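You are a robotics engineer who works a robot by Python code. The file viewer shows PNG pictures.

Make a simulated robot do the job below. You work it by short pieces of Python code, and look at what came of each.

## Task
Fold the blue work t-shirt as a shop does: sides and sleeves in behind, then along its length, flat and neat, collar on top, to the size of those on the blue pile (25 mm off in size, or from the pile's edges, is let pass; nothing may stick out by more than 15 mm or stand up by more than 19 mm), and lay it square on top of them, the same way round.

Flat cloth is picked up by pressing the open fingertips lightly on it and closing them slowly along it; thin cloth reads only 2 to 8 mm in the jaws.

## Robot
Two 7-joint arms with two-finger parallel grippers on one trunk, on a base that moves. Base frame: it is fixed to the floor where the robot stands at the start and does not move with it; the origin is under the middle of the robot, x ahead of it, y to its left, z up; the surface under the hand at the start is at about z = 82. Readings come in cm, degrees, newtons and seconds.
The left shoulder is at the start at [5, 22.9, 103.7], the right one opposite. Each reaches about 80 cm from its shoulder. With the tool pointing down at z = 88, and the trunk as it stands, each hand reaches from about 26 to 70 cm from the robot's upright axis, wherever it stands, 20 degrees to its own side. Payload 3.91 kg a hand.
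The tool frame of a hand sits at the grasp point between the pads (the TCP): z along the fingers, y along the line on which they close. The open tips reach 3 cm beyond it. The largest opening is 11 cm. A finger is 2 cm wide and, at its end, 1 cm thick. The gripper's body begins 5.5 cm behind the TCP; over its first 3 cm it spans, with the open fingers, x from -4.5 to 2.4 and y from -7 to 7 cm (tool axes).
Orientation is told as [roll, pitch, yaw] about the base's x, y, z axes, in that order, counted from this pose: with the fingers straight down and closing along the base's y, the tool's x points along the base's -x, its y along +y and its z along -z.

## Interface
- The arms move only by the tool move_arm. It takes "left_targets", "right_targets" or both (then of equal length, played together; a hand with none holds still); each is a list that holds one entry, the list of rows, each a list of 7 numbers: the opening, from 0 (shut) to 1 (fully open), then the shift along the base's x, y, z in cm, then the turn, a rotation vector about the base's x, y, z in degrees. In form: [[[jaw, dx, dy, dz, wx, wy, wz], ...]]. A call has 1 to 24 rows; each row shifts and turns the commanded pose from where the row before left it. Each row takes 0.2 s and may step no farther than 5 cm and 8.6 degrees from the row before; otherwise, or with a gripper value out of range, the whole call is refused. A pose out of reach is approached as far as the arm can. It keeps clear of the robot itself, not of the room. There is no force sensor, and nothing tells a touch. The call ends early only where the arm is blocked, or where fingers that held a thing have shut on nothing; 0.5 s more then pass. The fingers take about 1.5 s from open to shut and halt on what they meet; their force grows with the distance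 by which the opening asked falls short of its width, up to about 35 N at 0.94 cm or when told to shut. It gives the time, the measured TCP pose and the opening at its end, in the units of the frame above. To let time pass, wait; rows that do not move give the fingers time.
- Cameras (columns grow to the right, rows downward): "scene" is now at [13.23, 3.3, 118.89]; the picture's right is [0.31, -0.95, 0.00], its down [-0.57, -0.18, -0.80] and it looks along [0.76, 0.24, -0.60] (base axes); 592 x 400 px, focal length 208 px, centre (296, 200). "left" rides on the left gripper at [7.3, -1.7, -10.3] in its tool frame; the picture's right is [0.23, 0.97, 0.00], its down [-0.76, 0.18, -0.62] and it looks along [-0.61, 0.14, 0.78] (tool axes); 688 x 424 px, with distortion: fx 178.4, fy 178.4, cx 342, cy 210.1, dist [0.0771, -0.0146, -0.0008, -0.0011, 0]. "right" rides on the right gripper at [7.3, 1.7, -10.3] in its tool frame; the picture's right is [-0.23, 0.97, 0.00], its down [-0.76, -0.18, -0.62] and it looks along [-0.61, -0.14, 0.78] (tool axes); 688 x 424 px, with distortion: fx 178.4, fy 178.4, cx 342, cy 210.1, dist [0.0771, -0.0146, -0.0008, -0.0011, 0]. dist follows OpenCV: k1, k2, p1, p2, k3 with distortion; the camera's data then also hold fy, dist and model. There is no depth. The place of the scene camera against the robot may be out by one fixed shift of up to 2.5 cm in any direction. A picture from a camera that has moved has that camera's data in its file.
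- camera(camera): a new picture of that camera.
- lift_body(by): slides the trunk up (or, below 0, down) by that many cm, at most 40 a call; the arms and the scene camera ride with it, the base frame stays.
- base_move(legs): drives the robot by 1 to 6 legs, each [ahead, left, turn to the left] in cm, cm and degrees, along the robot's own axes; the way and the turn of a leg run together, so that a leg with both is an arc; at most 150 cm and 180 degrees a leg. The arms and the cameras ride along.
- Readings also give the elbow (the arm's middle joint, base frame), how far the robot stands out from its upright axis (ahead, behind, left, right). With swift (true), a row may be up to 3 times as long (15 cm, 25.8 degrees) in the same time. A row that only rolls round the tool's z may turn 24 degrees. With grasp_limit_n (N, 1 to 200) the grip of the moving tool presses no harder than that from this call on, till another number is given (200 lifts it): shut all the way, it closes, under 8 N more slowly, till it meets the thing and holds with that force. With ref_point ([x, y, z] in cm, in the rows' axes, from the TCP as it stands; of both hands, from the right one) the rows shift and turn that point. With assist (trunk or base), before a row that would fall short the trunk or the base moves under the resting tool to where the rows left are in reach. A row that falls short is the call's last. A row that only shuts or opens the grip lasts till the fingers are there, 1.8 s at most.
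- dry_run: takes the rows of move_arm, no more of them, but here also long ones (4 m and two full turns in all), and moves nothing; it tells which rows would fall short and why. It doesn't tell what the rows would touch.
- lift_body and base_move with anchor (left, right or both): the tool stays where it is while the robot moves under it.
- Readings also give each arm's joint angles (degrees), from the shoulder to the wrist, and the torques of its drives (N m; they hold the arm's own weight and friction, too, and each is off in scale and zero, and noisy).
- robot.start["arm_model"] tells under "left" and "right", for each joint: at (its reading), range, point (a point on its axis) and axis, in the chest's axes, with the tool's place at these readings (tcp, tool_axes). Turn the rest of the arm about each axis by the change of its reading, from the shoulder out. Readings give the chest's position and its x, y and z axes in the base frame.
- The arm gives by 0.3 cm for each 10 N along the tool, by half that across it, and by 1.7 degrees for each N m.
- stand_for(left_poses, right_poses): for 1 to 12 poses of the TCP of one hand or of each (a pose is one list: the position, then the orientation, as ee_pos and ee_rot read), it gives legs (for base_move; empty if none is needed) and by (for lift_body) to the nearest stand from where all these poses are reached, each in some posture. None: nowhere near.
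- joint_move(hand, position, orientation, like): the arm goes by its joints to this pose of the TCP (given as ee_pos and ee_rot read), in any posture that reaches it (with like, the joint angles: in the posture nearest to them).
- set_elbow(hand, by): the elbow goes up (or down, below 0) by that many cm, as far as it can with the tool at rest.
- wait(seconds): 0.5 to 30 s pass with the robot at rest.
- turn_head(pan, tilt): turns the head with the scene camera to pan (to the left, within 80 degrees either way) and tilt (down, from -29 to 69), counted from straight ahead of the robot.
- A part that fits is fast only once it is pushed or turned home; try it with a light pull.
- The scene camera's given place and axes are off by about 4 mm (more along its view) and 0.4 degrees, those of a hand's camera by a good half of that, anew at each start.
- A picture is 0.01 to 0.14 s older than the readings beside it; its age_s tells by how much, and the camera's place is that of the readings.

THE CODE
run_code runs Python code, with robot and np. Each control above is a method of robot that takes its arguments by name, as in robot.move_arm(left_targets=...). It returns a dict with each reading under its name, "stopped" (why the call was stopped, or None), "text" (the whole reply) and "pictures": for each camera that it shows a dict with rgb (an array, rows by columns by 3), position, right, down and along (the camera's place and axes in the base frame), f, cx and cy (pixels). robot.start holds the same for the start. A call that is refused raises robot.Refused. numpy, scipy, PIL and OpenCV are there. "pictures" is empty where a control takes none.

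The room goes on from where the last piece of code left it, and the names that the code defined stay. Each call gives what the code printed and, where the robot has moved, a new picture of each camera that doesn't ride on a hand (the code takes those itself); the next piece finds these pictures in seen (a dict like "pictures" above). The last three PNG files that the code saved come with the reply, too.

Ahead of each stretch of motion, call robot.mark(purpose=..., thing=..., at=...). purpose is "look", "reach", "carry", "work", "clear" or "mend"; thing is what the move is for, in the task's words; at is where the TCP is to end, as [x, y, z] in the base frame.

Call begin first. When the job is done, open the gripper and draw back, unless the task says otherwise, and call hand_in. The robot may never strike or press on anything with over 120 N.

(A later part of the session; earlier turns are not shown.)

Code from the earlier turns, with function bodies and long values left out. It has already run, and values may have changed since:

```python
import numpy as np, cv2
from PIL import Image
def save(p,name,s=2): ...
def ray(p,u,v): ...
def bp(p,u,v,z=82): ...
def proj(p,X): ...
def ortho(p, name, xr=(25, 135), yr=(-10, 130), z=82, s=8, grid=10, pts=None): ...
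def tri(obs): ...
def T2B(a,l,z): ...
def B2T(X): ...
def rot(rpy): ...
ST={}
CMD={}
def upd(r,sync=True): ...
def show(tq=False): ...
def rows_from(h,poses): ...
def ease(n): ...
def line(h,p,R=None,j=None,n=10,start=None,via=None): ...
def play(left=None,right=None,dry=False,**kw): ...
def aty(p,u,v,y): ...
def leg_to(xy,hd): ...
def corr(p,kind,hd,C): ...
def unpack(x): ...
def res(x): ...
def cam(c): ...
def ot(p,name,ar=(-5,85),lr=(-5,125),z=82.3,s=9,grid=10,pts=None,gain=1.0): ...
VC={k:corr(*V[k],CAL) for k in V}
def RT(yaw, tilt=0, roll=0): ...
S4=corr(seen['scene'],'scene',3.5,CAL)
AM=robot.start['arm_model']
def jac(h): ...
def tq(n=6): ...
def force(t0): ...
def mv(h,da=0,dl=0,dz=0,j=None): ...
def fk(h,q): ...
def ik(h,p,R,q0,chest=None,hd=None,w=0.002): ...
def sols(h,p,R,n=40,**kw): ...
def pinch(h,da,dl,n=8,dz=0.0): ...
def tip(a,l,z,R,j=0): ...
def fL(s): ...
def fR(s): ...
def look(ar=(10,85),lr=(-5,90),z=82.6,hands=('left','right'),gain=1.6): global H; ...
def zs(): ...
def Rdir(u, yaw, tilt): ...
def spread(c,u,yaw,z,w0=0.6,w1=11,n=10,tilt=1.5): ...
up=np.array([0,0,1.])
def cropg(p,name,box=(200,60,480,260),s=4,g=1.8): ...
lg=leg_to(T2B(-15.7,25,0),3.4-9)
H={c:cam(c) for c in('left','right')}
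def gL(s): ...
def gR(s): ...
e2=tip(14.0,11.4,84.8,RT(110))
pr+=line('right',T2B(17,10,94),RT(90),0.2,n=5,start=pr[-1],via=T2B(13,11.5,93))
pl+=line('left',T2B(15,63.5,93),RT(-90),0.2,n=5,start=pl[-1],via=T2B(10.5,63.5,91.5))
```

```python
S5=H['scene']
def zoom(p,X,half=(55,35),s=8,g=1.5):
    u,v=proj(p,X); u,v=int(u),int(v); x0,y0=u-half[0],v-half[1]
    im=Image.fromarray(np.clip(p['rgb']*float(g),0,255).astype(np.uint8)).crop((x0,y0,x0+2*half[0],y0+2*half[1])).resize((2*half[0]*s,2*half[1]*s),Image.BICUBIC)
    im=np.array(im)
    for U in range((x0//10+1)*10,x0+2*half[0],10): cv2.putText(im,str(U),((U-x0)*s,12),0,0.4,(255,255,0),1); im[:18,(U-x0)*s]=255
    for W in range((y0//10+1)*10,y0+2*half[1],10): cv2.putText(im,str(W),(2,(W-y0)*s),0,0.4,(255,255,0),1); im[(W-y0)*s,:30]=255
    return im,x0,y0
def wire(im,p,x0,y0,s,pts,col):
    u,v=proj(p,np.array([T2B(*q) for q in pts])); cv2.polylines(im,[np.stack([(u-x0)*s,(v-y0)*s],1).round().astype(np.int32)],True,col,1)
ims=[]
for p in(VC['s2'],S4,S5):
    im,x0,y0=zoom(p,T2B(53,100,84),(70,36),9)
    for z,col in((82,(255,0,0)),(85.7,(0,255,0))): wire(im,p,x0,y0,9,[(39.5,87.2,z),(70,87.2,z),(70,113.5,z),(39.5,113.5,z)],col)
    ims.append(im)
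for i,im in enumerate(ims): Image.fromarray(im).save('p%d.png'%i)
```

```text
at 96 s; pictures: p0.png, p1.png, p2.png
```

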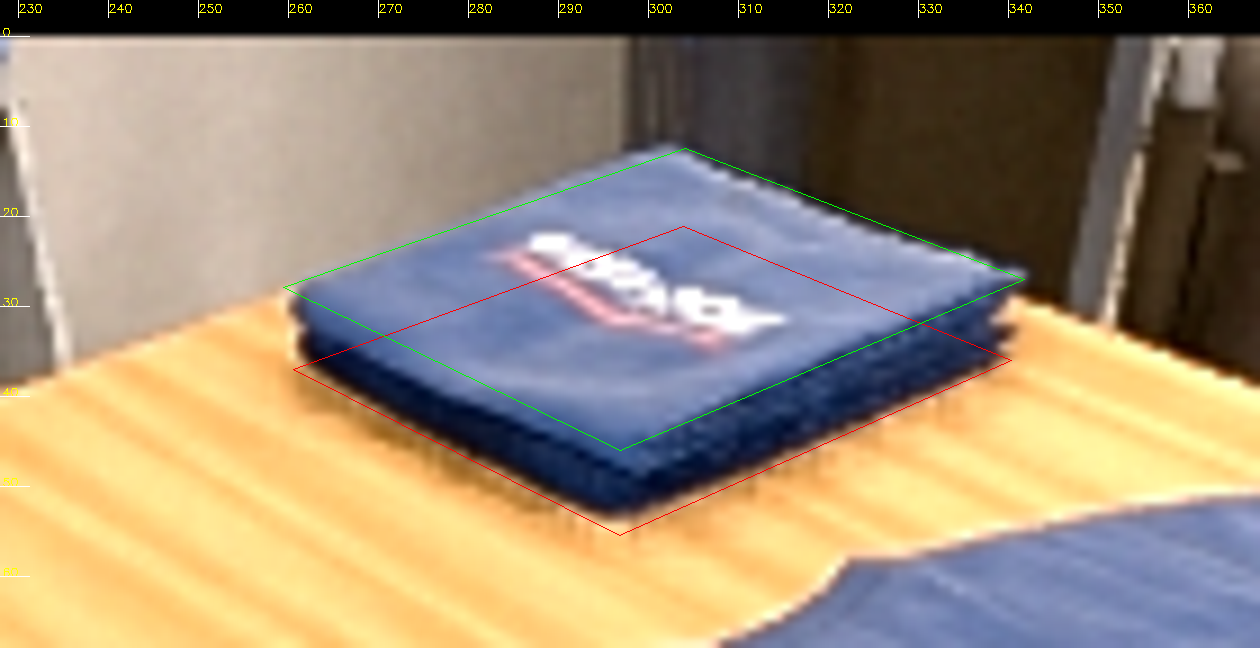

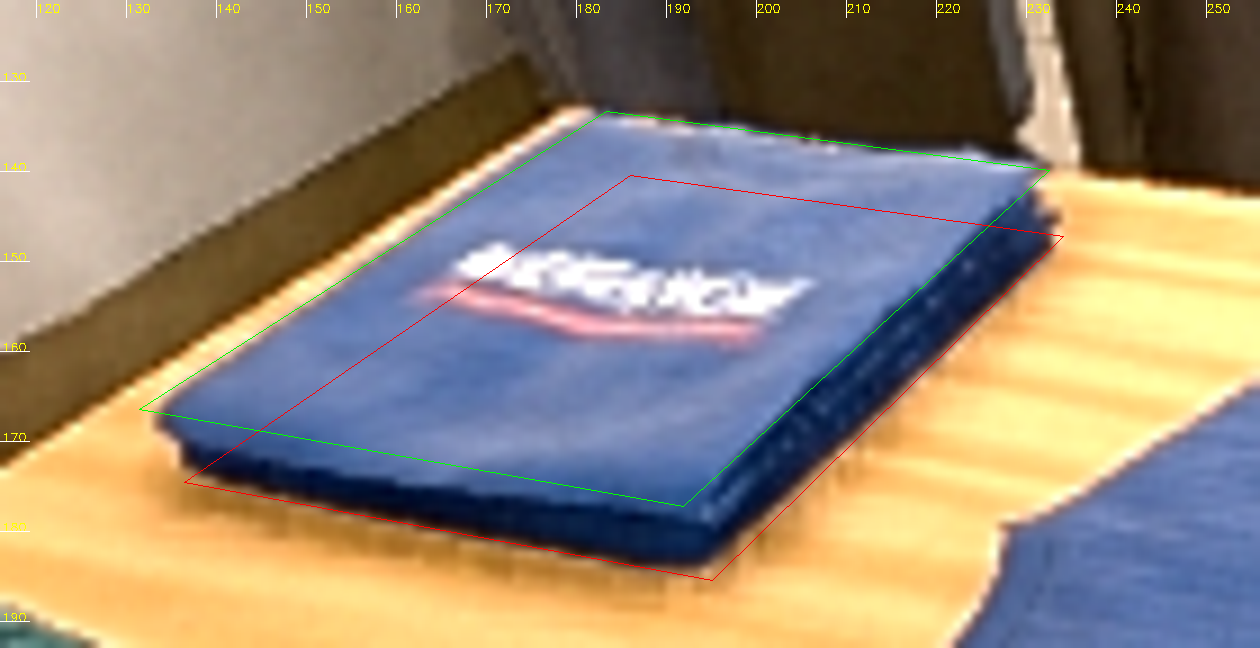

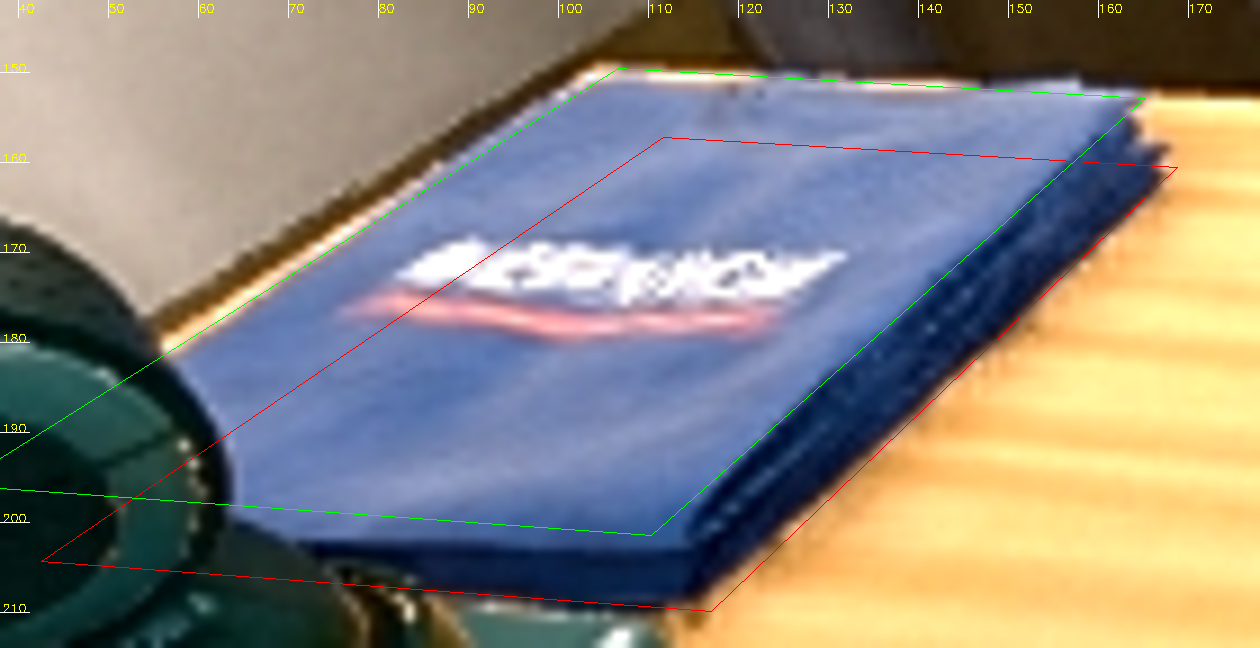

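```python
sL=spread((13.9,60.0),(-1,0),-90,85.95,w1=10,n=9,tilt=3.5); sR=spread((21.5,29),(-1,0),90,85.62,w1=10,n=9,tilt=3.5)
robot.mark(purpose="mend",thing="turned-back sleeve tip and raised seam of the blue work t-shirt",at=list(sL[-1][0]))
pl=line('left',sL[0][0]+up*0.9,sL[0][1],sL[0][2],n=8,via=sL[0][0]+up*5)+[(sL[0][0]+up*.4,*sL[0][1:]),sL[0]]
pr=line('right',sR[0][0]+up*0.9,sR[0][1],sR[0][2],n=8,via=sR[0][0]+up*8)+[(sR[0][0]+up*.4,*sR[0][1:]),sR[0]]
if 'every row' in play(pl+sL[1:],pr+sR[1:],dry=True)['text']:
    play(pl,pr); print(zs())
    e=[ST[h+'_ee_pos'][2]-CMD[h][0][2] for h in('left','right')]
    if min(e)>0.08:
        play(sL[1:],sR[1:]); print(zs())
    look(ar=(-8,45),z=83,hands=()); cropg(H['left'],'left.png',g=2); cropg(H['right'],'right.png',(120,20,520,260),3,g=2)
```

```text
every row is in reach
[(86.02, 85.95), (85.77, 85.62)]
at 99 s; pictures: scene, a.png, left.png, right.png
```

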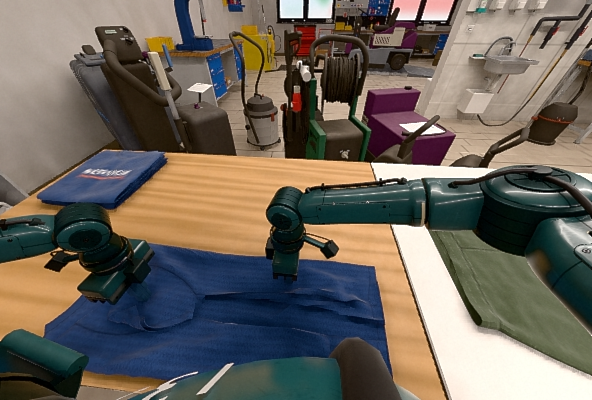

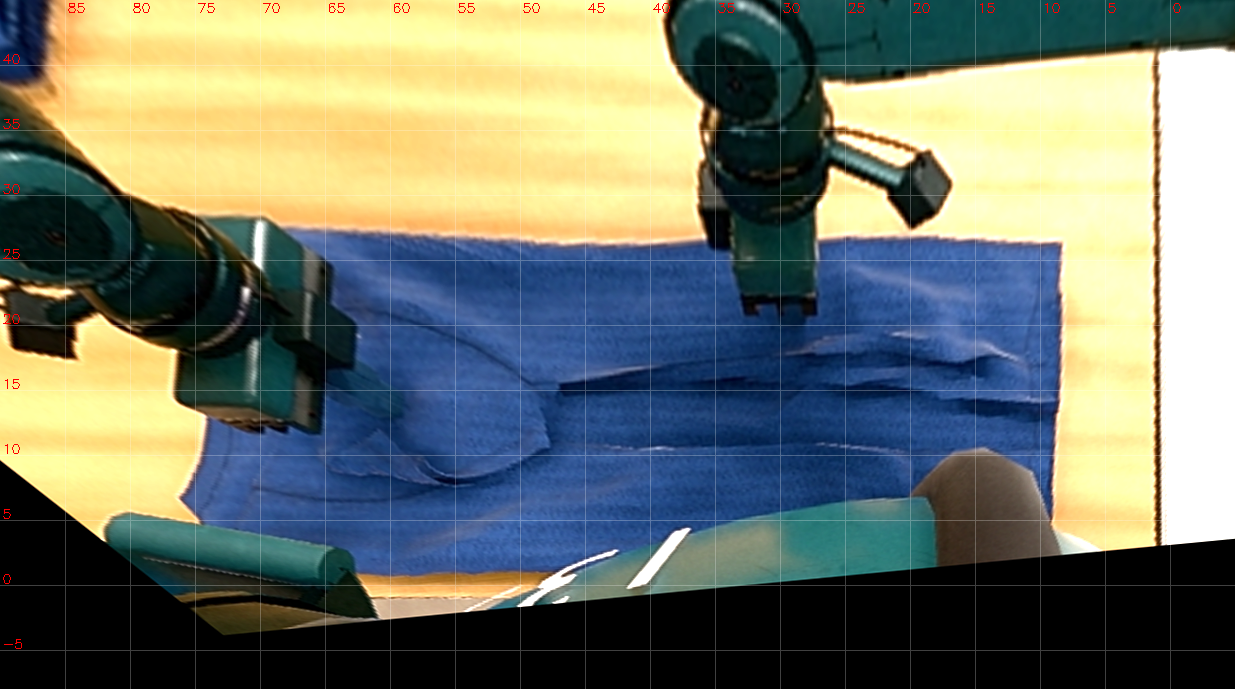

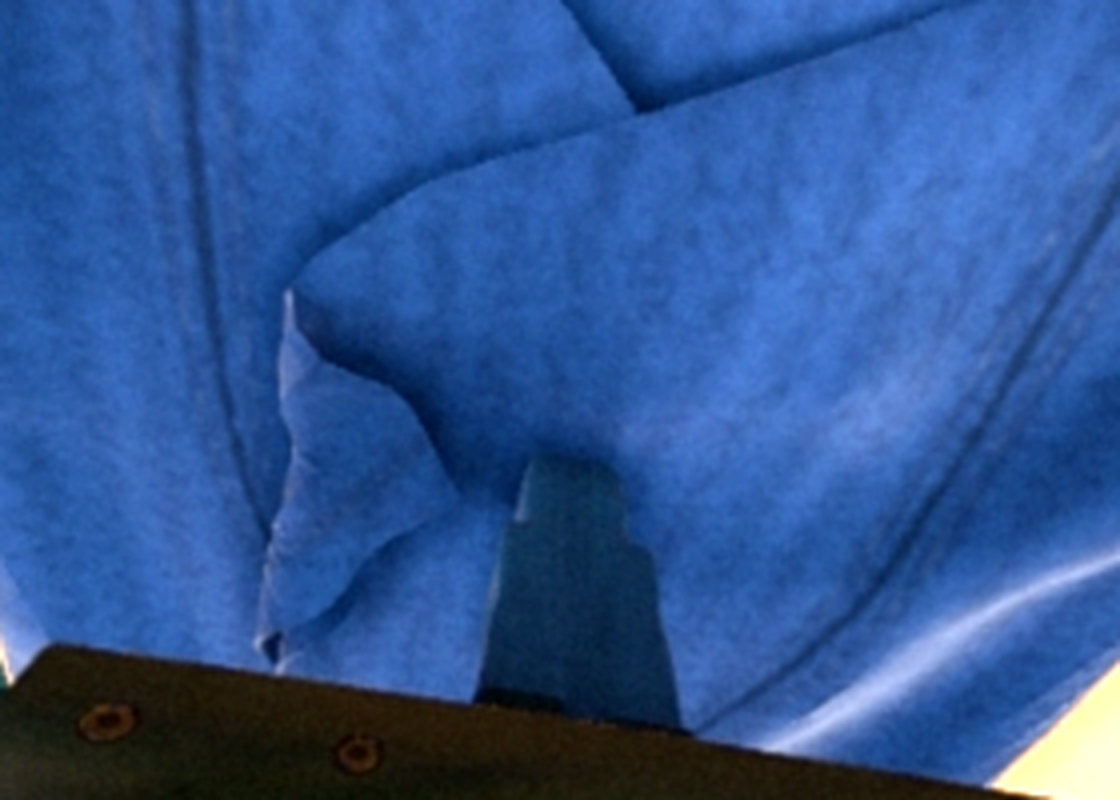

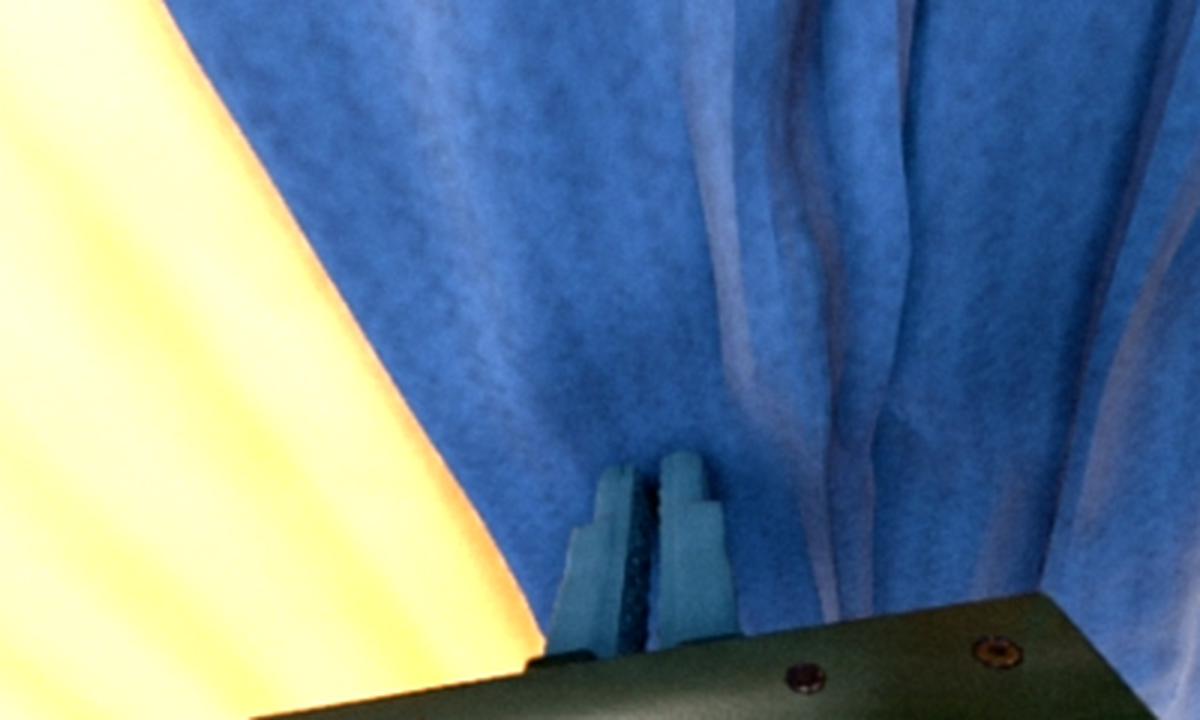

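```python
print(ST['left_width'],ST['right_width'])
sL=spread((13.9,60.0),(-1,0),-90,85.78,w1=10,n=9,tilt=3.5); sR=spread((21.5,29),(-1,0),90,85.57,w1=10,n=9,tilt=3.5)
play(sL[1:],sR[1:]); print(zs())
look(ar=(-8,45),z=83,hands=()); cropg(H['left'],'left.png',g=2); cropg(H['right'],'right.png',(120,20,520,260),3,g=2)
```

```text
0.0 0.61
[(86.18, 86.07), (85.98, 85.86)]
at 102 s; pictures: scene, a.png, left.png, right.png
```

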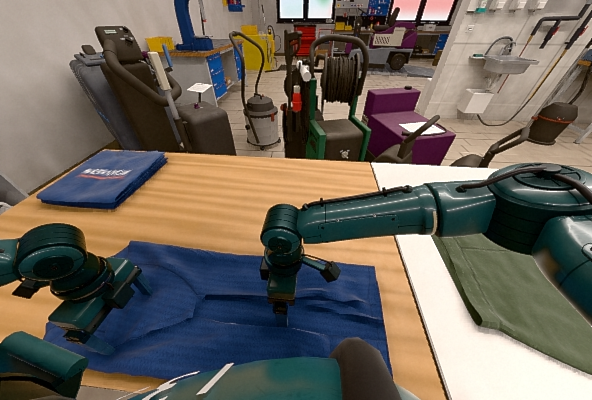

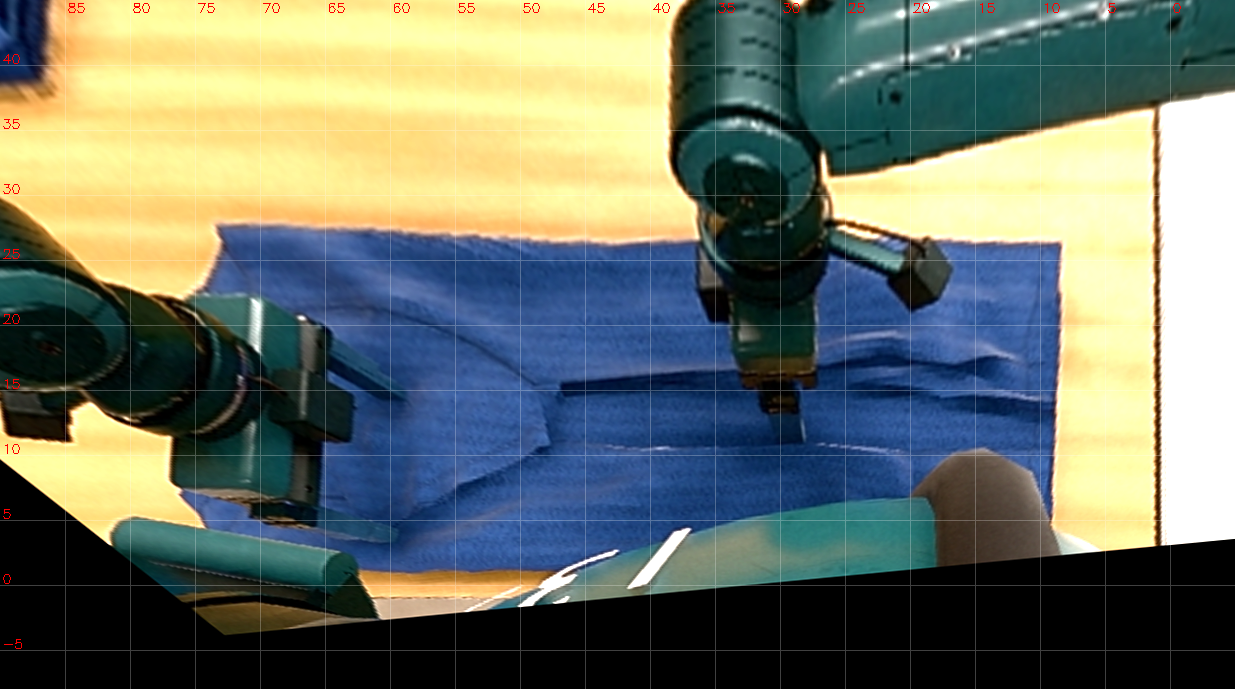

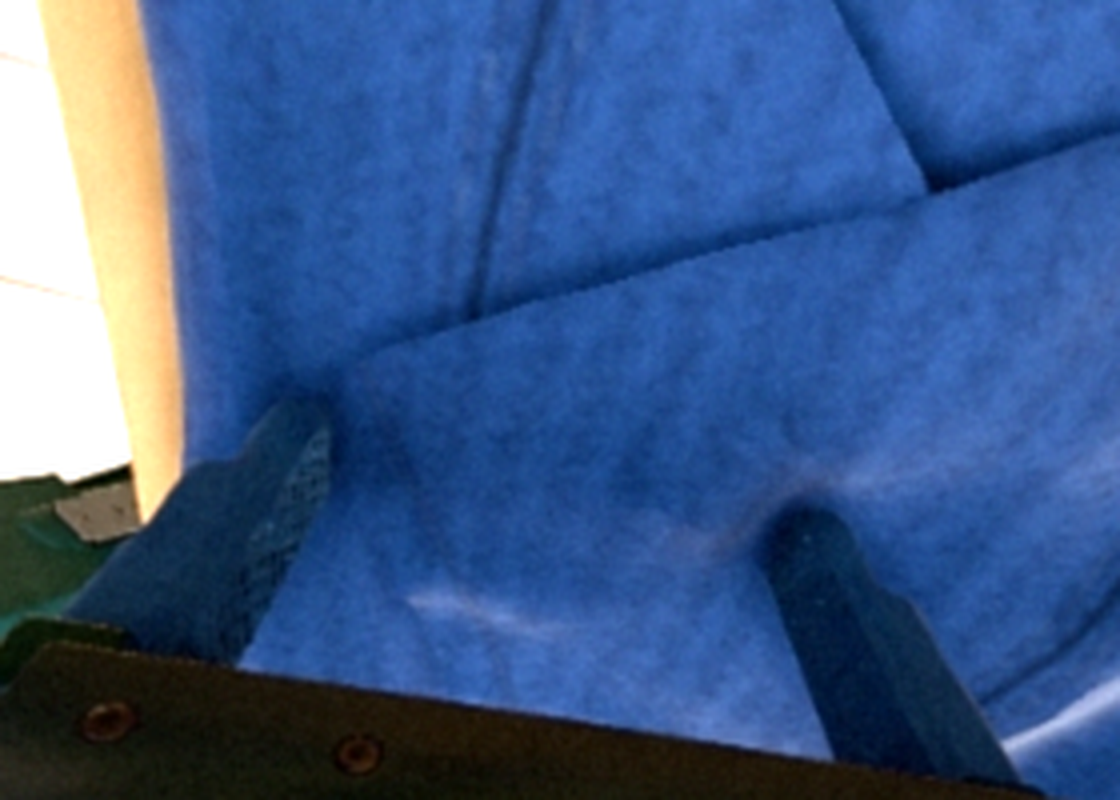

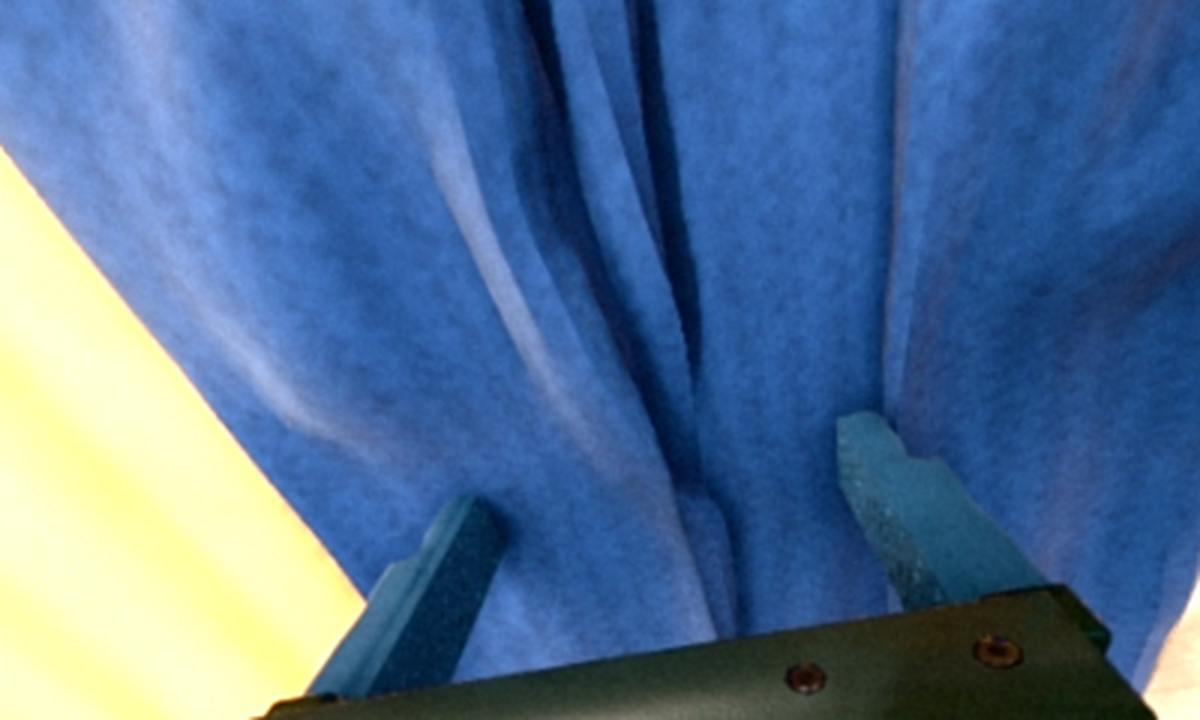

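```python
def body_pts(h,q,chest,hd):
    t,M,Ps=fk(h,q); B=rot([0,0,hd]); pts=[]
    for s in np.linspace(0.3,1,5): pts.append((Ps[1]+(Ps[3]-Ps[1])*s,5.5))
    for s in np.linspace(0,1,7): pts.append((Ps[3]+(Ps[5]-Ps[3])*s,4.5))
    for z in(-15,-11): pts.append((t+M@[0,0,z],4.5))
    for y in(-4,0,4): pts.append((t+M@[-1,y,-8],3.5))
    pts.append((t+M@[7.5,0,-11],2.5)); pts.append((t+M@[0,0,0],1.5))
    return [(B.apply(p)+chest,r) for p,r in pts]
def evalstand(a0,l0,hd,cz,poses,q0):
    ch=T2B(a0,l0,cz); q={h:np.array(q0[h],float) for h in q0}; out=[]
    for ps in poses:
        es=[];mg=[]
        for h,(p,R,_) in zip(('left','right'),ps):
            q[h],e,el=ik(h,p,R,q[h],chest=ch,hd=hd+3.4); es.append(e); rg=np.array(AM[h]['range']); m=np.minimum(q[h]-rg[:,0],rg[:,1]-q[h]); mg.append('j%d:%d'%(m.argmin()+1,m.min()))
        A=body_pts('left',q['left'],ch,hd+3.4); Bp=body_pts('right',q['right'],ch,hd+3.4)
        d=min(np.linalg.norm(p-p2)-r-r2 for p,r in A for p2,r2 in Bp)
        out.append('e%.1f %s %s d%.0f'%(max(es),*mg,d))
    print((a0,l0,hd,cz),' | '.join(out)); return q
def mp(l,z,roll,yf=-180): return (tip(20.5,l,z,RT(yf,0,-roll)),tip(4.5,l,z,RT(0,0,-roll)))
q0={'left':[90,45,-105,80,90,-75,-110],'right':[90,55,-110,120,80,-72,60]}
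print('stage1')
for a0,l0,hd in[(-28,30,0),(-28,38,-15),(-27,45,-25),(-26,52,-35)]:
    evalstand(a0,l0,hd,116,[mp(16,82.7,0),mp(32,95,10),mp(46,107.5,25)],q0)
print('stage2')
for a0,l0,hd in[(-28,65,0),(-28,72,-15),(-27,78,-25),(-26,85,-35)]:
    evalstand(a0,l0,hd,116,[mp(46,107.5,25),mp(60,95,40),mp(73,85,50)],q0)
print('pile')
def pp(a,z,t): return (tip(a,109.5,z,RT(-90,-t)),tip(a,91,z,RT(90,-t)))
q0={'left':[90,55,-110,110,80,-72,40],'right':[90,35,-105,70,90,-75,-110]}
for a0,l0,hd in[(62,149,-90),(75,146,-100),(82,141,-110),(88,137,-120),(95,130,-135)]:
    evalstand(a0,l0,hd,120,[pp(40,117,0),pp(54,101,30),pp(67,88,55)],q0)
```

```text
stage1
(-28, 30, 0, 116) e0.0 j2:4 j4:17 d5 | e0.0 j6:35 j6:21 d5 | e3.6 j6:27 j2:0 d5
(-28, 38, -15, 116) e0.0 j2:10 j4:27 d6 | e0.0 j6:37 j6:24 d7 | e3.5 j6:32 j2:0 d8
(-27, 45, -25, 116) e0.0 j2:11 j4:35 d6 | e0.0 j6:37 j6:25 d7 | e1.7 j4:29 j2:0 d7
(-26, 52, -35, 116) e0.0 j2:8 j3:40 d6 | e0.0 j6:37 j6:26 d7 | e0.0 j4:23 j2:0 d7
stage2
(-28, 65, 0, 116) e0.0 j2:14 j6:6 d5 | e0.0 j7:49 j6:9 d5 | e5.1 j7:14 j2:0 d5
(-28, 72, -15, 116) e0.0 j2:24 j6:7 d6 | e0.0 j4:44 j6:8 d6 | e6.1 j7:26 j2:0 d8
(-27, 78, -25, 116) e0.0 j2:28 j6:8 d7 | e0.0 j4:39 j6:8 d7 | e5.4 j4:33 j6:0 d8
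(-26, 85, -35, 116) e0.0 j2:29 j6:12 d7 | e0.0 j4:37 j6:10 d7 | e3.6 j4:27 j2:0 d8
pile
(62, 149, -90, 120) e2.5 j2:0 j6:9 d1 | e0.0 j4:37 j6:10 d3 | e11.0 j4:37 j2:0 d2
(75, 146, -100, 120) e7.9 j2:0 j7:1 d0 | e0.0 j2:32 j6:14 d2 | e5.7 j4:27 j2:0 d1
(82, 141, -110, 120) e8.9 j2:0 j7:0 d-1 | e0.0 j2:29 j6:9 d1 | e3.2 j4:19 j2:0 d0
(88, 137, -120, 120) e9.5 j2:0 j7:0 d-2 | e0.0 j2:28 j6:13 d-0 | e1.9 j4:16 j2:0 d-0
(95, 130, -135, 120) e10.1 j2:0 j7:0 d-7 | e0.0 j7:26 j7:15 d-2 | e0.3 j7:2 j2:0 d-2
at 102 s; pictures: none, as the robot has not moved
```

```python
import time
def ikset(h,p,R,chest,hd):
    out=[]
    for q0 in([90,45,-105,90,88,-75,0],[60,20,-60,90,60,-75,0],[120,30,-110,90,110,-85,0],[70,60,-120,90,60,-60,0]):
        for j7 in(-90,90):
            q0=np.array(q0,float); q0[6]=j7
            q,e,el=ik(h,p,R,q0,chest=chest,hd=hd)
            if e<0.1 and el[2]>92: out.append(q); break
    return out
def feas(pl,pr,chest,hd):
    Ls=ikset('left',*pl[:2],chest,hd); Rs=ikset('right',*pr[:2],chest,hd)
    if not Ls or not Rs: return ('L' if not Ls else '')+('R' if not Rs else '')
    best=-99
    for a in Ls:
        A=body_pts('left',a,chest,hd)
        for b in Rs:
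            Bp=body_pts('right',b,chest,hd); best=max(best,min(np.linalg.norm(p-p2)-r-r2 for p,r in A for p2,r2 in Bp))
    return '%d'%best
t=time.time()
for far in('left','right'):
  for hd in((0,-25) if far=='left' else (0,20)):
    for tl,z in((0,82.7),(20,107),(45,85)):
        row=[]
        for dl in range(-40,31,10):
            f=tip(21,50+dl,z,RT(-180 if far=='left' else 180,0,-tl)); n=tip(4.5,50+dl,z,RT(0,0,-tl))
            row.append(feas(*((f,n) if far=='left' else (n,f)),T2B(-27,50,116),hd+3.4))
        print(far,hd,tl,z,row)
print(time.time()-t)
```

```text
left 0 0 82.7 ['L', 'L', 'L', '6', '6', '5', '4', 'R']
left 0 20 107 ['L', 'L', '5', '6', '6', '4', 'R', 'R']
left 0 45 85 ['L', '5', '6', '5', '4', 'R', 'R', 'R']
left -25 0 82.7 ['L', '6', '7', '7', '7', 'R', 'R', 'R']
left -25 20 107 ['L', '7', '7', '7', '7', 'R', 'R', 'R']
left -25 45 85 ['6', '7', '7', '7', 'R', 'R', 'R', 'R']
right 0 0 82.7 ['L', 'L', '4', '5', '6', '6', 'R', 'R']
right 0 20 107 ['L', 'L', '3', '5', '5', 'R', 'R', 'R']
right 0 45 85 ['L', '5', '6', '6', 'R', 'R', 'R', 'R']
right 20 0 82.7 ['L', 'L', 'L', '6', '7', '7', '7', 'R']
right 20 20 107 ['L', 'L', 'L', '6', '7', '7', '4', 'R']
right 20 45 85 ['L', 'L', '7', '7', '7', '6', 'R', 'R']
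35.83145499229431
at 102 s; pictures: none, as the robot has not moved
```

```python
def base_pose():
    x,y,h=ST['robot x, y, heading']; return np.array([x,y,0.]),rot([0,0,h])
def pre(pose,a0,l0,hd):  # pose that, carried along by the base, ends as 'pose' at the new stand
    c,B=base_pose(); c2=T2B(a0,l0,0); M=B*rot([0,0,hd+3.4]).inv()
    return (c+M.apply(pose[0]-c2),M*pose[1],pose[2])
def chk(pl,pr):
    q={h:np.array(ST[h+'_joint angles']) for h in('left','right')}; ch=np.array(ST['chest position']); hd=ST['robot x, y, heading'][2]; o=[]
    for a,b in list(zip(pl,pr))[1::2]:
        for h,p in(('left',a),('right',b)): q[h],e,_=ik(h,p[0],p[1],q[h])
        A=body_pts('left',q['left'],ch,hd); Bp=body_pts('right',q['right'],ch,hd)
        o.append(round(min(np.linalg.norm(p-p2)-r-r2 for p,r in A for p2,r2 in Bp)))
    print('arm gap',o)
SA=(-26.5,43,-25)
gl=pre((T2B(20.7,17,96),RT(-180),0.55),*SA); gr=pre((T2B(4.3,17,96),RT(0),0.55),*SA)
print(B2T(gl[0]),B2T(gr[0]))
pl=line('left',*gl,n=17,via=T2B(16,62,103)); pr=line('right',*gr,n=17,via=T2B(17,20,104))
pl=[(p+up*min(1.0,0.5*(i+1))*(1-i/16)*1.5,R,j) for i,(p,R,j) in enumerate(pl)]; pr=[(p+up*min(1.0,0.5*(i+1))*(1-i/16)*1.5,R,j) for i,(p,R,j) in enumerate(pr)]
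print([B2T(p[0]).round(1) for p in pl[:4]],[B2T(p[0]).round(1) for p in pr[:4]]); chk(pl,pr)
r=play(pl,pr,dry=True)
```

```text
[36.63496611 13.27401148 96.        ] [20.83910002  8.86372642 96.        ]
[array([ 9.7, 60.1, 88. ]), array([10.3, 60. , 90. ]), array([11.2, 59.7, 91.4]), array([12.2, 59. , 92.8])] [array([16.8, 28.4, 87.8]), array([16.9, 27.6, 89.9]), array([16.9, 26.6, 91.4]), array([17. , 25.5, 93. ])]
arm gap [23, 23, 21, 18, 14, 10, 7, 7]
every row is in reach
at 102 s; pictures: scene
```

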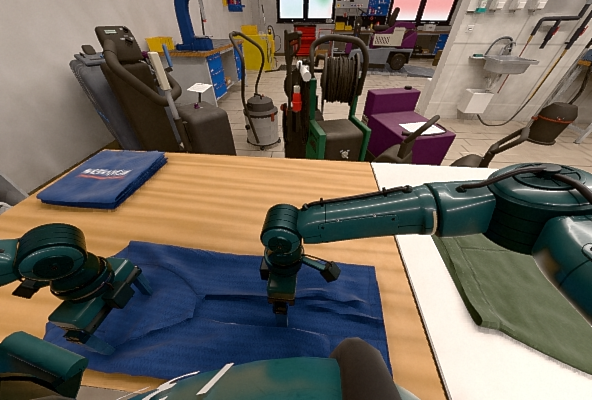

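```python
robot.mark(purpose="reach",thing="hem end of the blue work t-shirt",at=list(T2B(4.3,17,86)))
play([mv('left',dz=0.8)]+pl,[mv('right',dz=0.8)]+pr)
lg=leg_to(T2B(*SA[:2],0),SA[2]+3.4); print(lg)
upd(robot.base_move(legs=[lg])); show(); print(B2T(ST['robot x, y, heading']))
look(ar=(-8,45),z=82.9,hands=())
ot(H['left'],'b.png',ar=(-3,32),lr=(0,45),z=82.9,s=22,grid=5,gain=1.6)
ot(H['right'],'c.png',ar=(-3,32),lr=(0,45),z=82.9,s=22,grid=5,gain=1.6);
```

```text
Traceback (most recent call last):
  File "code45", line 3, in <module>
    play([mv('left',dz=0.8)]+pl,[mv('right',dz=0.8)]+pr)
    ~~~~^^^^^^^^^^^^^^^^^^^^^^^^^^^^^^^^^^^^^^^^^^^^^^^^
  File "code5", line 39, in play
    r=robot.move_arm(**a,**kw); upd(r,sync=False)
Refused: row 13 steps farther than a row can; nothing moved
at 102 s; pictures: scene
```

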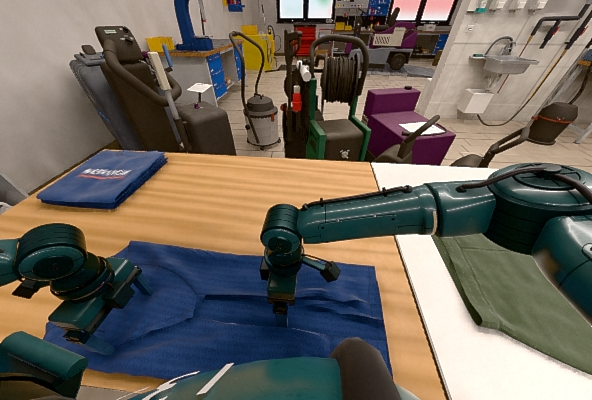

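```python
def steps(h,ps):
    rs=np.array(rows_from(h,ps)); return np.linalg.norm(rs[:,1:4],axis=1).max().round(2),np.linalg.norm(rs[:,4:],axis=1).max().round(2)
sl_,sr_=mv('left',dz=1.2),mv('right',dz=1.2)
pl=[sl_]+line('left',*gl,n=20,start=sl_,via=T2B(19,52,106)); pr=[sr_]+line('right',*gr,n=20,start=sr_,via=T2B(17,22,106))
print(steps('left',pl),steps('right',pr),[B2T(p[0]).round(1) for p in pl[:4]])
play(pl,pr)
lg=leg_to(T2B(*SA[:2],0),SA[2]+3.4); print(lg)
upd(robot.base_move(legs=[lg])); show(); print(B2T(ST['robot x, y, heading']))
look(ar=(-8,45),z=82.9,hands=())
ot(H['left'],'b.png',ar=(-3,32),lr=(0,45),z=82.9,s=22,grid=5,gain=1.6)
ot(H['right'],'c.png',ar=(-3,32),lr=(0,45),z=82.9,s=22,grid=5,gain=1.6);
```

```text
(np.float64(3.9), np.float64(4.65)) (np.float64(1.64), np.float64(4.65)) [array([ 9.2, 60. , 87.3]), array([ 9.8, 59.5, 88.3]), array([10.5, 58.9, 89.5]), array([11.4, 58. , 90.9])]
[-15.390016939535855, 13.482578431897332, -15.599999999999994]
left T [20.85 17.53 96.05] cmd [20.85 17.53 96.05] rot [0.0, 0.1, -176.5] w 6.03 q [91.3, 0.4, -94.1, 58.7, 93.2, -87.2, -96.9] elb [54.7, 44.71, 116.39] 
right T [ 4.51 17.49 96.03] cmd [ 4.51 17.49 96.03] rot [0.1, 0.2, 3.8] w 6.12 q [100.7, 34.5, -103.6, 115.2, 95.2, -79.5, 53.9] elb [28.39, -9.4, 120.3] 
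t 108.5 base [13.43, 38.19, -21.4] chest [13.44, 38.16, 115.82] out [62.0, 30.0, 30.0, 45.0] stopped None
[-26.36449303  43.02932148 -21.4       ]
at 109 s; pictures: scene, a.png, b.png, c.png
```

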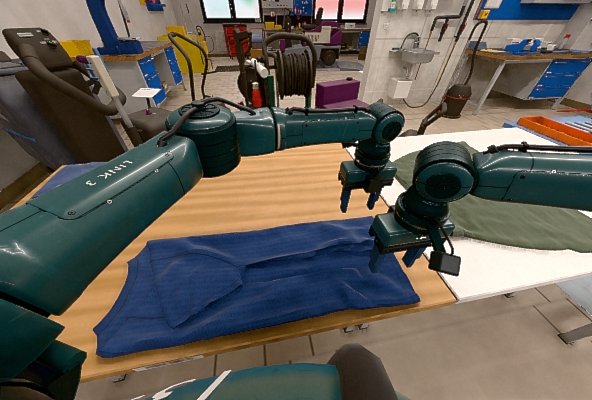

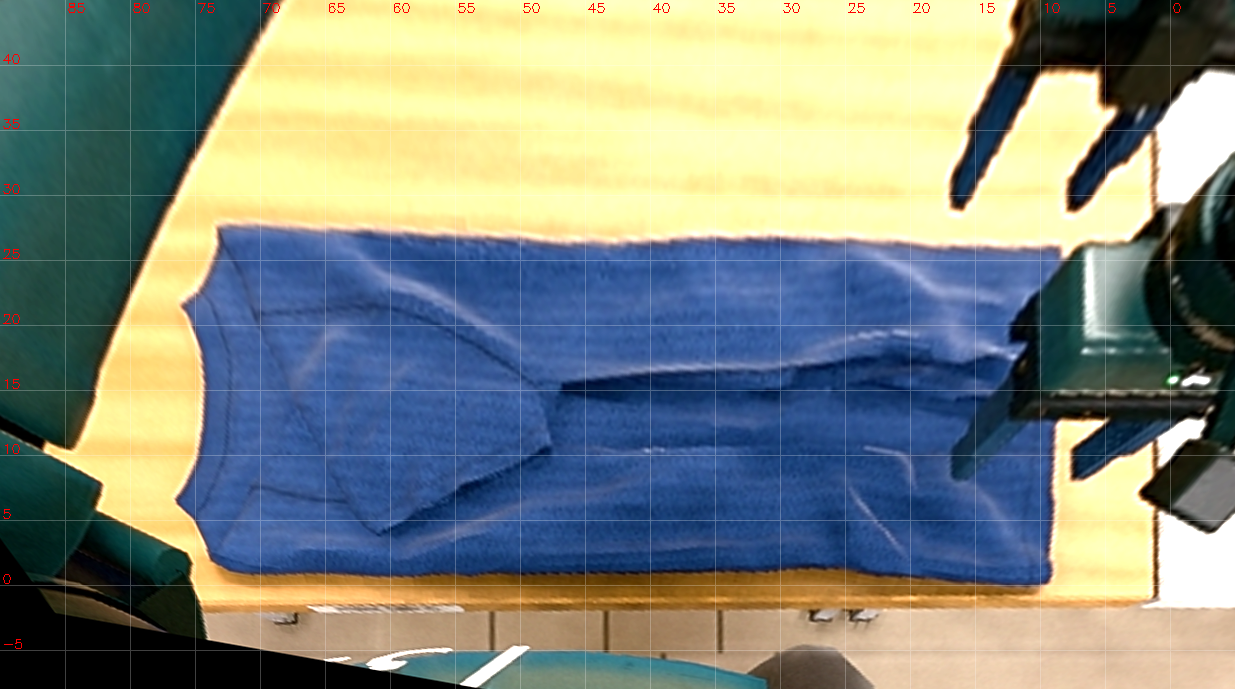

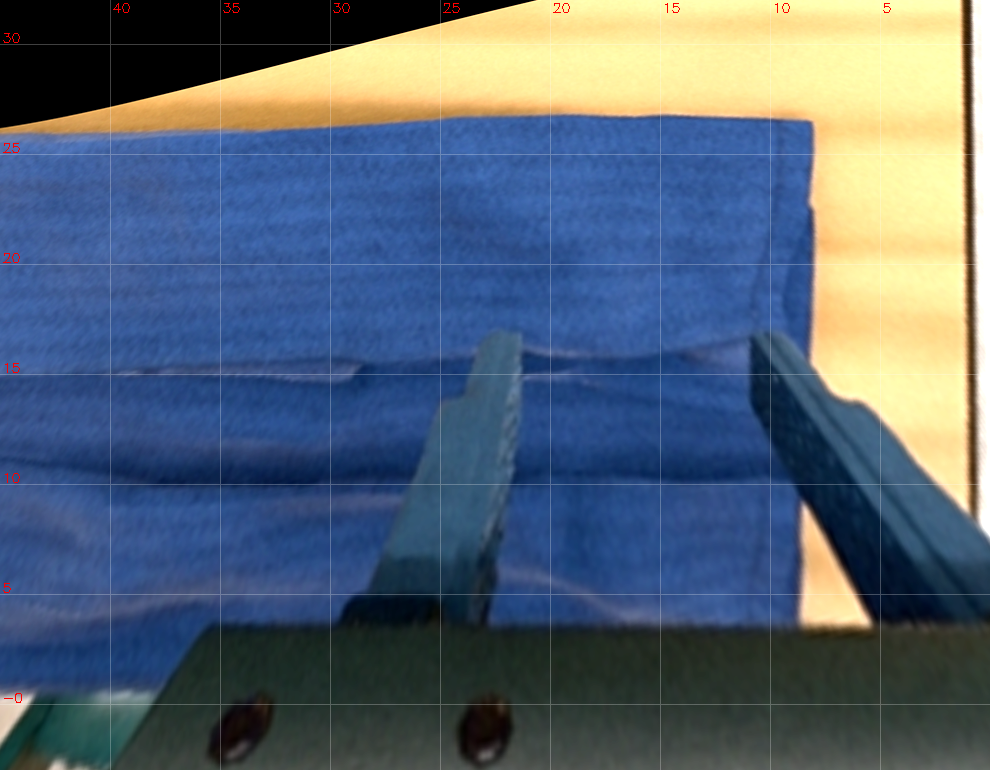

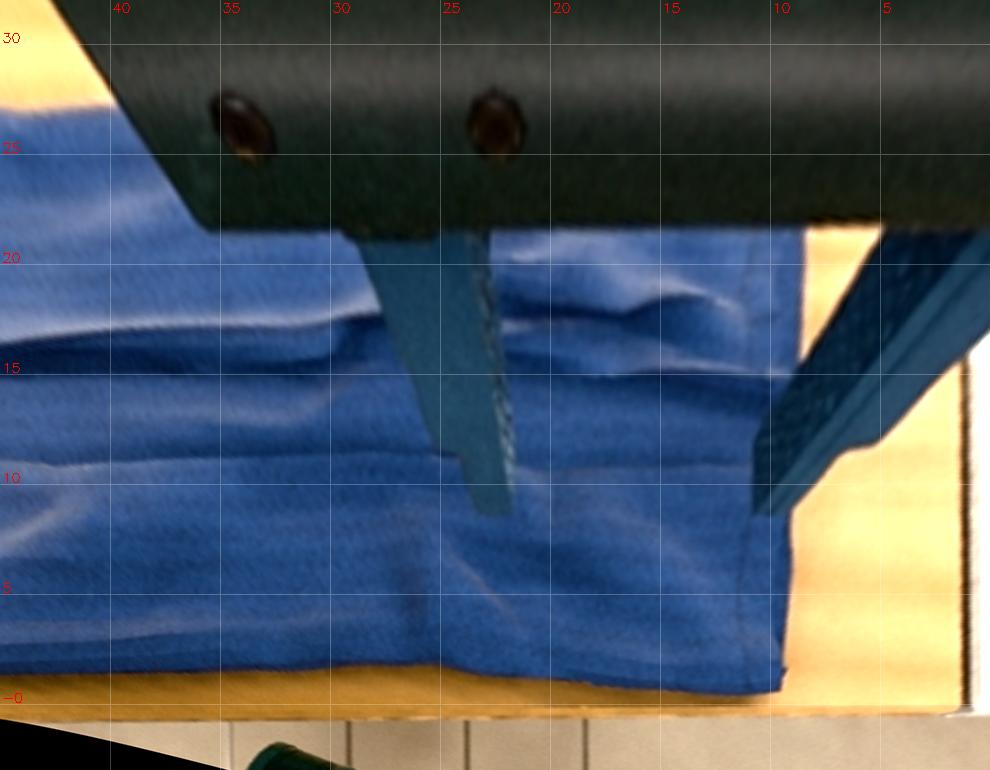

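```python
def mp2(l,z,roll,da=0,dn=0.0): return tip(20.6+da,l,z,RT(-180,0,-roll)),tip(4.4+da,l+dn,z,RT(0,0,-roll))
pl=line('left',T2B(20.6,15.5,86.3),RT(-180),0.55,n=6)+[(T2B(20.6,15.5,z),RT(-180),0.55) for z in(85.8,85.42)]
pr=line('right',T2B(4.4,16.4,86.3),RT(0),0.55,n=6)+[(T2B(4.4,16.4,z),RT(0),0.55) for z in(85.8,85.42)]
ex=[mp2(31,94,12),mp2(43,105,25)]
r=robot.dry_run(left_targets=[rows_from('left',pl+[e[0] for e in ex])],right_targets=[rows_from('right',pr+[e[1] for e in ex])]); print(r['text'])
robot.mark(purpose="reach",thing="hem end of the blue work t-shirt",at=list(T2B(4.4,19,85.5)))
play(pl,pr); print(zs())
e=[ST[h+'_ee_pos'][2]-CMD[h][0][2] for h in('left','right')]
if min(e)>0.18:
    play(pinch('left',0,2.6,n=11),pinch('right',0,2.6,n=11)); show()
look(ar=(-8,45),z=82.9,hands=()); cropg(H['left'],'left.png',g=1.6); cropg(H['right'],'right.png',g=1.6)
```

```text
right hand would fall short: row 10 (row 10: joint 2 at its end (1 is at the shoulder); short by 0.9 cm and 1.0 degrees; no clear posture reaches the last pose from here; it does with the base 0.0 cm ahead and 10.0 to the left; with assist the robot looks for a place from which the rows are in reach)
[(85.83, 85.42), (85.67, 85.42)]
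left T [20.54 17.91 85.91] cmd [20.6  18.1  85.42] rot [0.3, 0.4, -176.9] w 0.7 q [81.9, -0.5, -99.0, 56.3, 87.9, -77.8, -97.8] elb [54.21, 44.41, 111.11] 
right T [ 4.51 19.05 85.7 ] cmd [ 4.4  19.   85.42] rot [-0.3, -0.2, 3.5] w 0.77 q [89.0, 29.7, -110.1, 111.5, 81.1, -71.4, 58.5] elb [30.6, -7.9, 114.62] 
t 113.4 base [13.41, 38.23, -21.5] chest [13.37, 38.21, 115.77] out [62.0, 30.0, 30.0, 43.0] stopped None
at 113 s; pictures: scene, a.png, left.png, right.png
```

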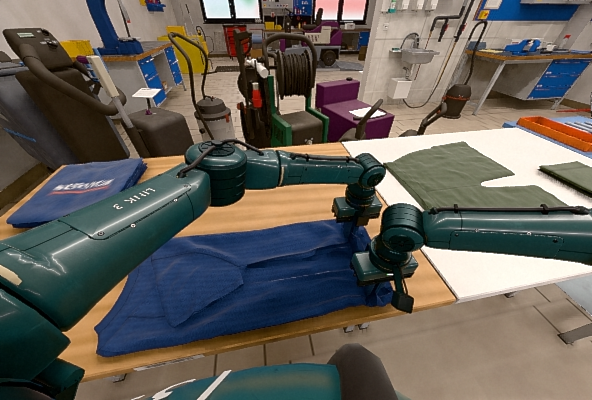

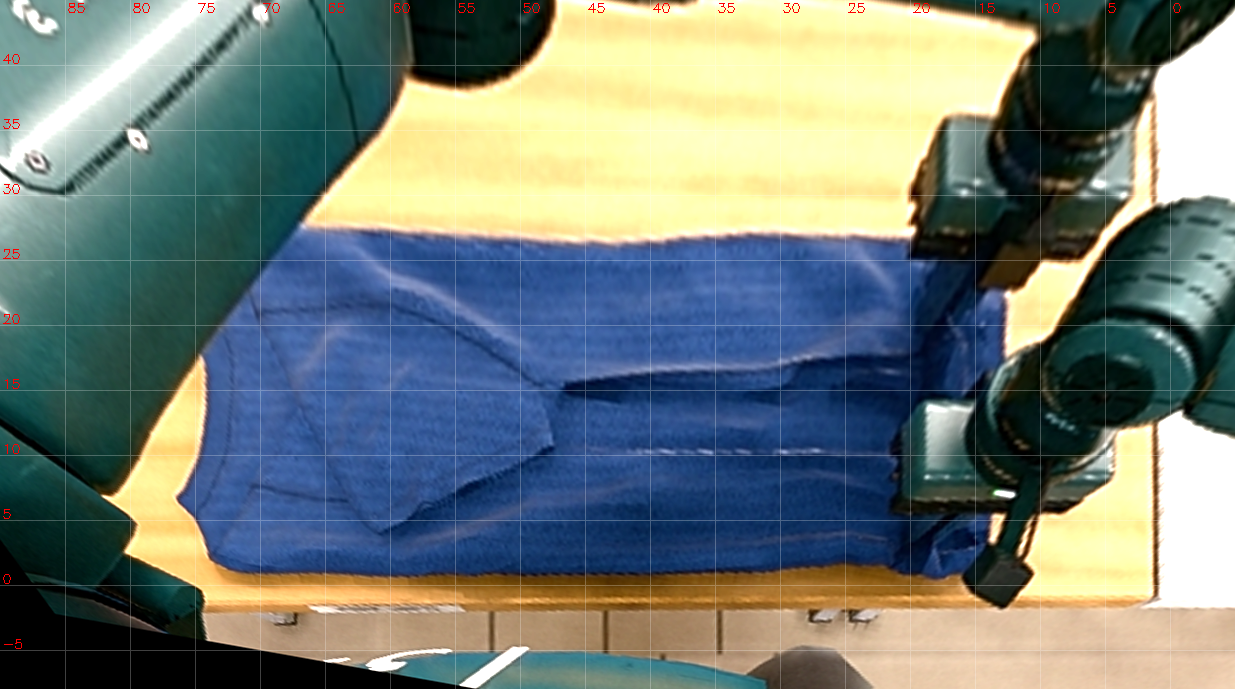

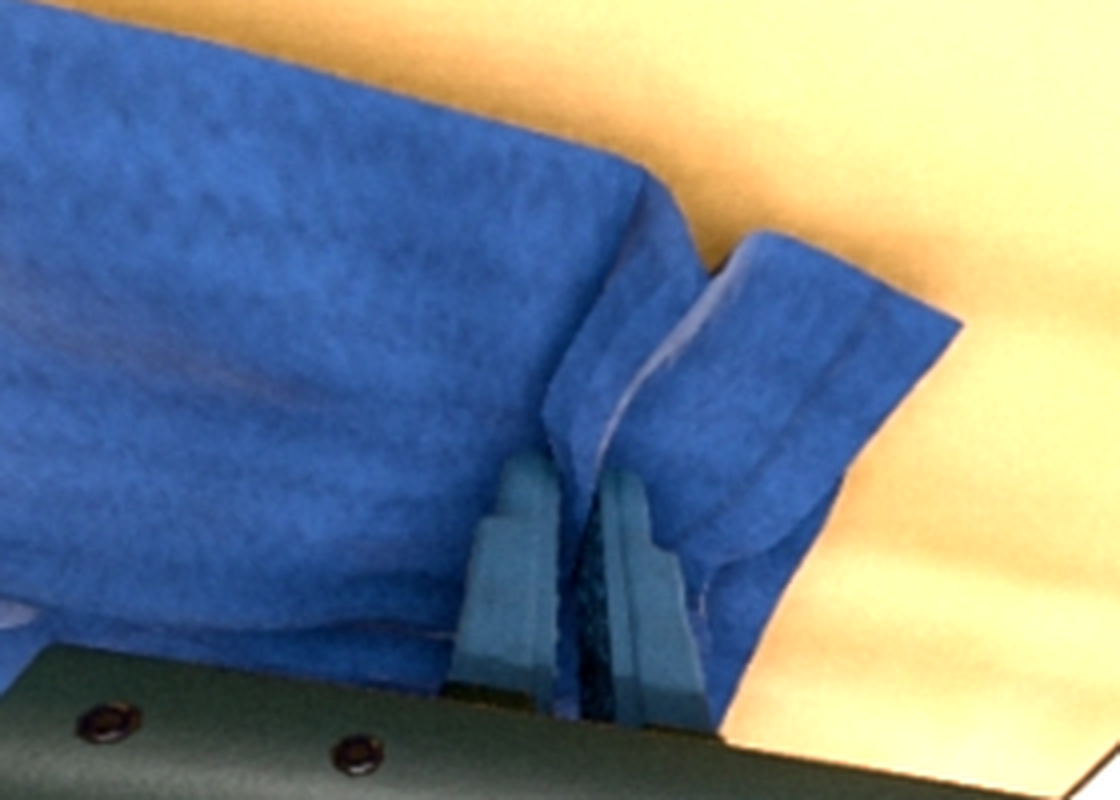

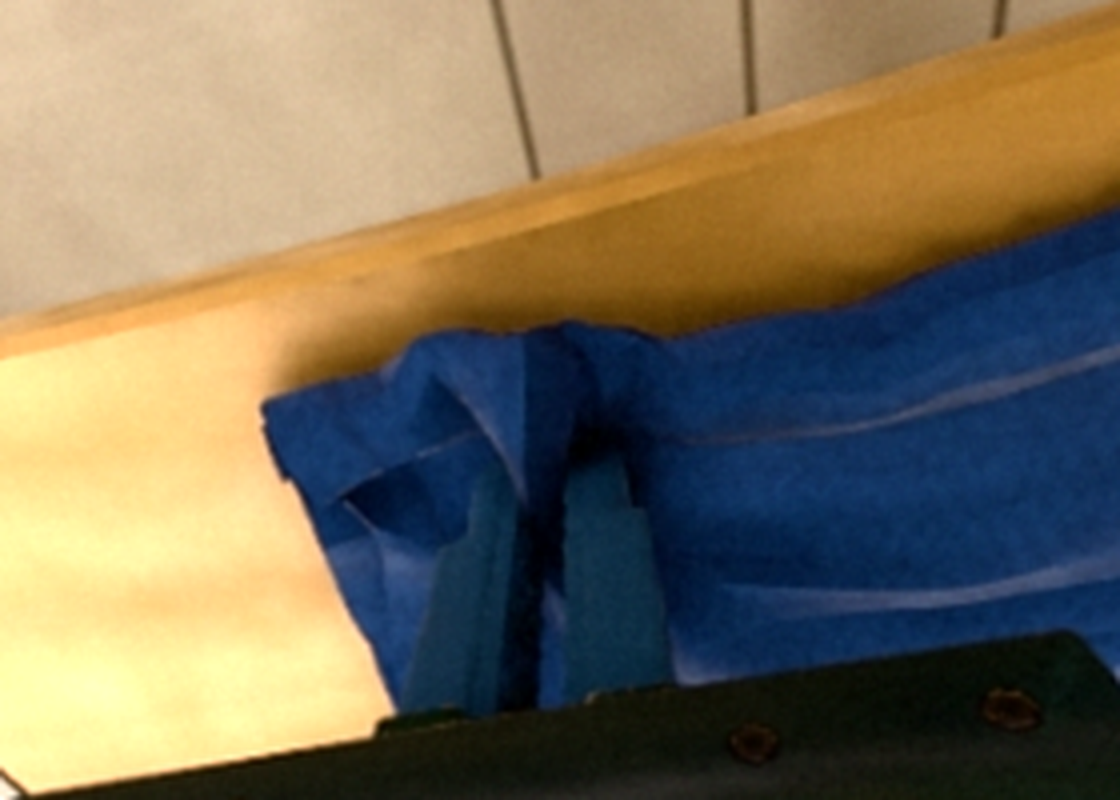

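```python
def mp2(l,z,roll,da=0,dn=0.0): return tip(20.7+da,l,z,RT(-180,0,-roll)),tip(4.35+da,l+dn,z,RT(0,0,-roll))
path=[mp2(18.1+22.4*s,82.6+21.4*s,18*s,0.3*s,0.9*(1-s)) for s in ease(16)]
pl=[p[0] for p in path]; pr=[p[1] for p in path]
robot.mark(purpose="work",thing="fold the blue work t-shirt along its length",at=list(pr[-1][0]))
if 'every row' in play(pl,pr,dry=True)['text']:
    play(pl,pr); show()
    H={c:cam(c) for c in('scene','left','right')}; cropg(H['scene'],'scene.png',(60,100,460,380),3,1.6); cropg(H['left'],'left.png',(140,0,560,280),3,1.6); cropg(H['right'],'right.png',(140,0,560,280),3,1.6)
```

```text
every row is in reach
left T [ 21.06  41.49 106.85] cmd [ 21.    41.43 106.85] rot [18.0, -0.1, -176.9] w 0.68 q [98.3, 56.1, -82.9, 112.2, 102.4, -83.3, -98.0] elb [52.92, 73.79, 118.81] 
right T [  4.66  41.52 106.88] cmd [  4.65  41.43 106.85] rot [-17.9, 0.1, 3.4] w 0.76 q [114.2, -15.9, -90.7, 89.5, 110.1, -100.7, 78.9] elb [38.39, 15.01, 127.77] 
t 117.2 base [13.41, 38.23, -21.5] chest [13.46, 38.2, 115.8] out [51.0, 30.0, 54.0, 30.0] stopped None
at 117 s; pictures: scene, scene.png, left.png, right.png
```

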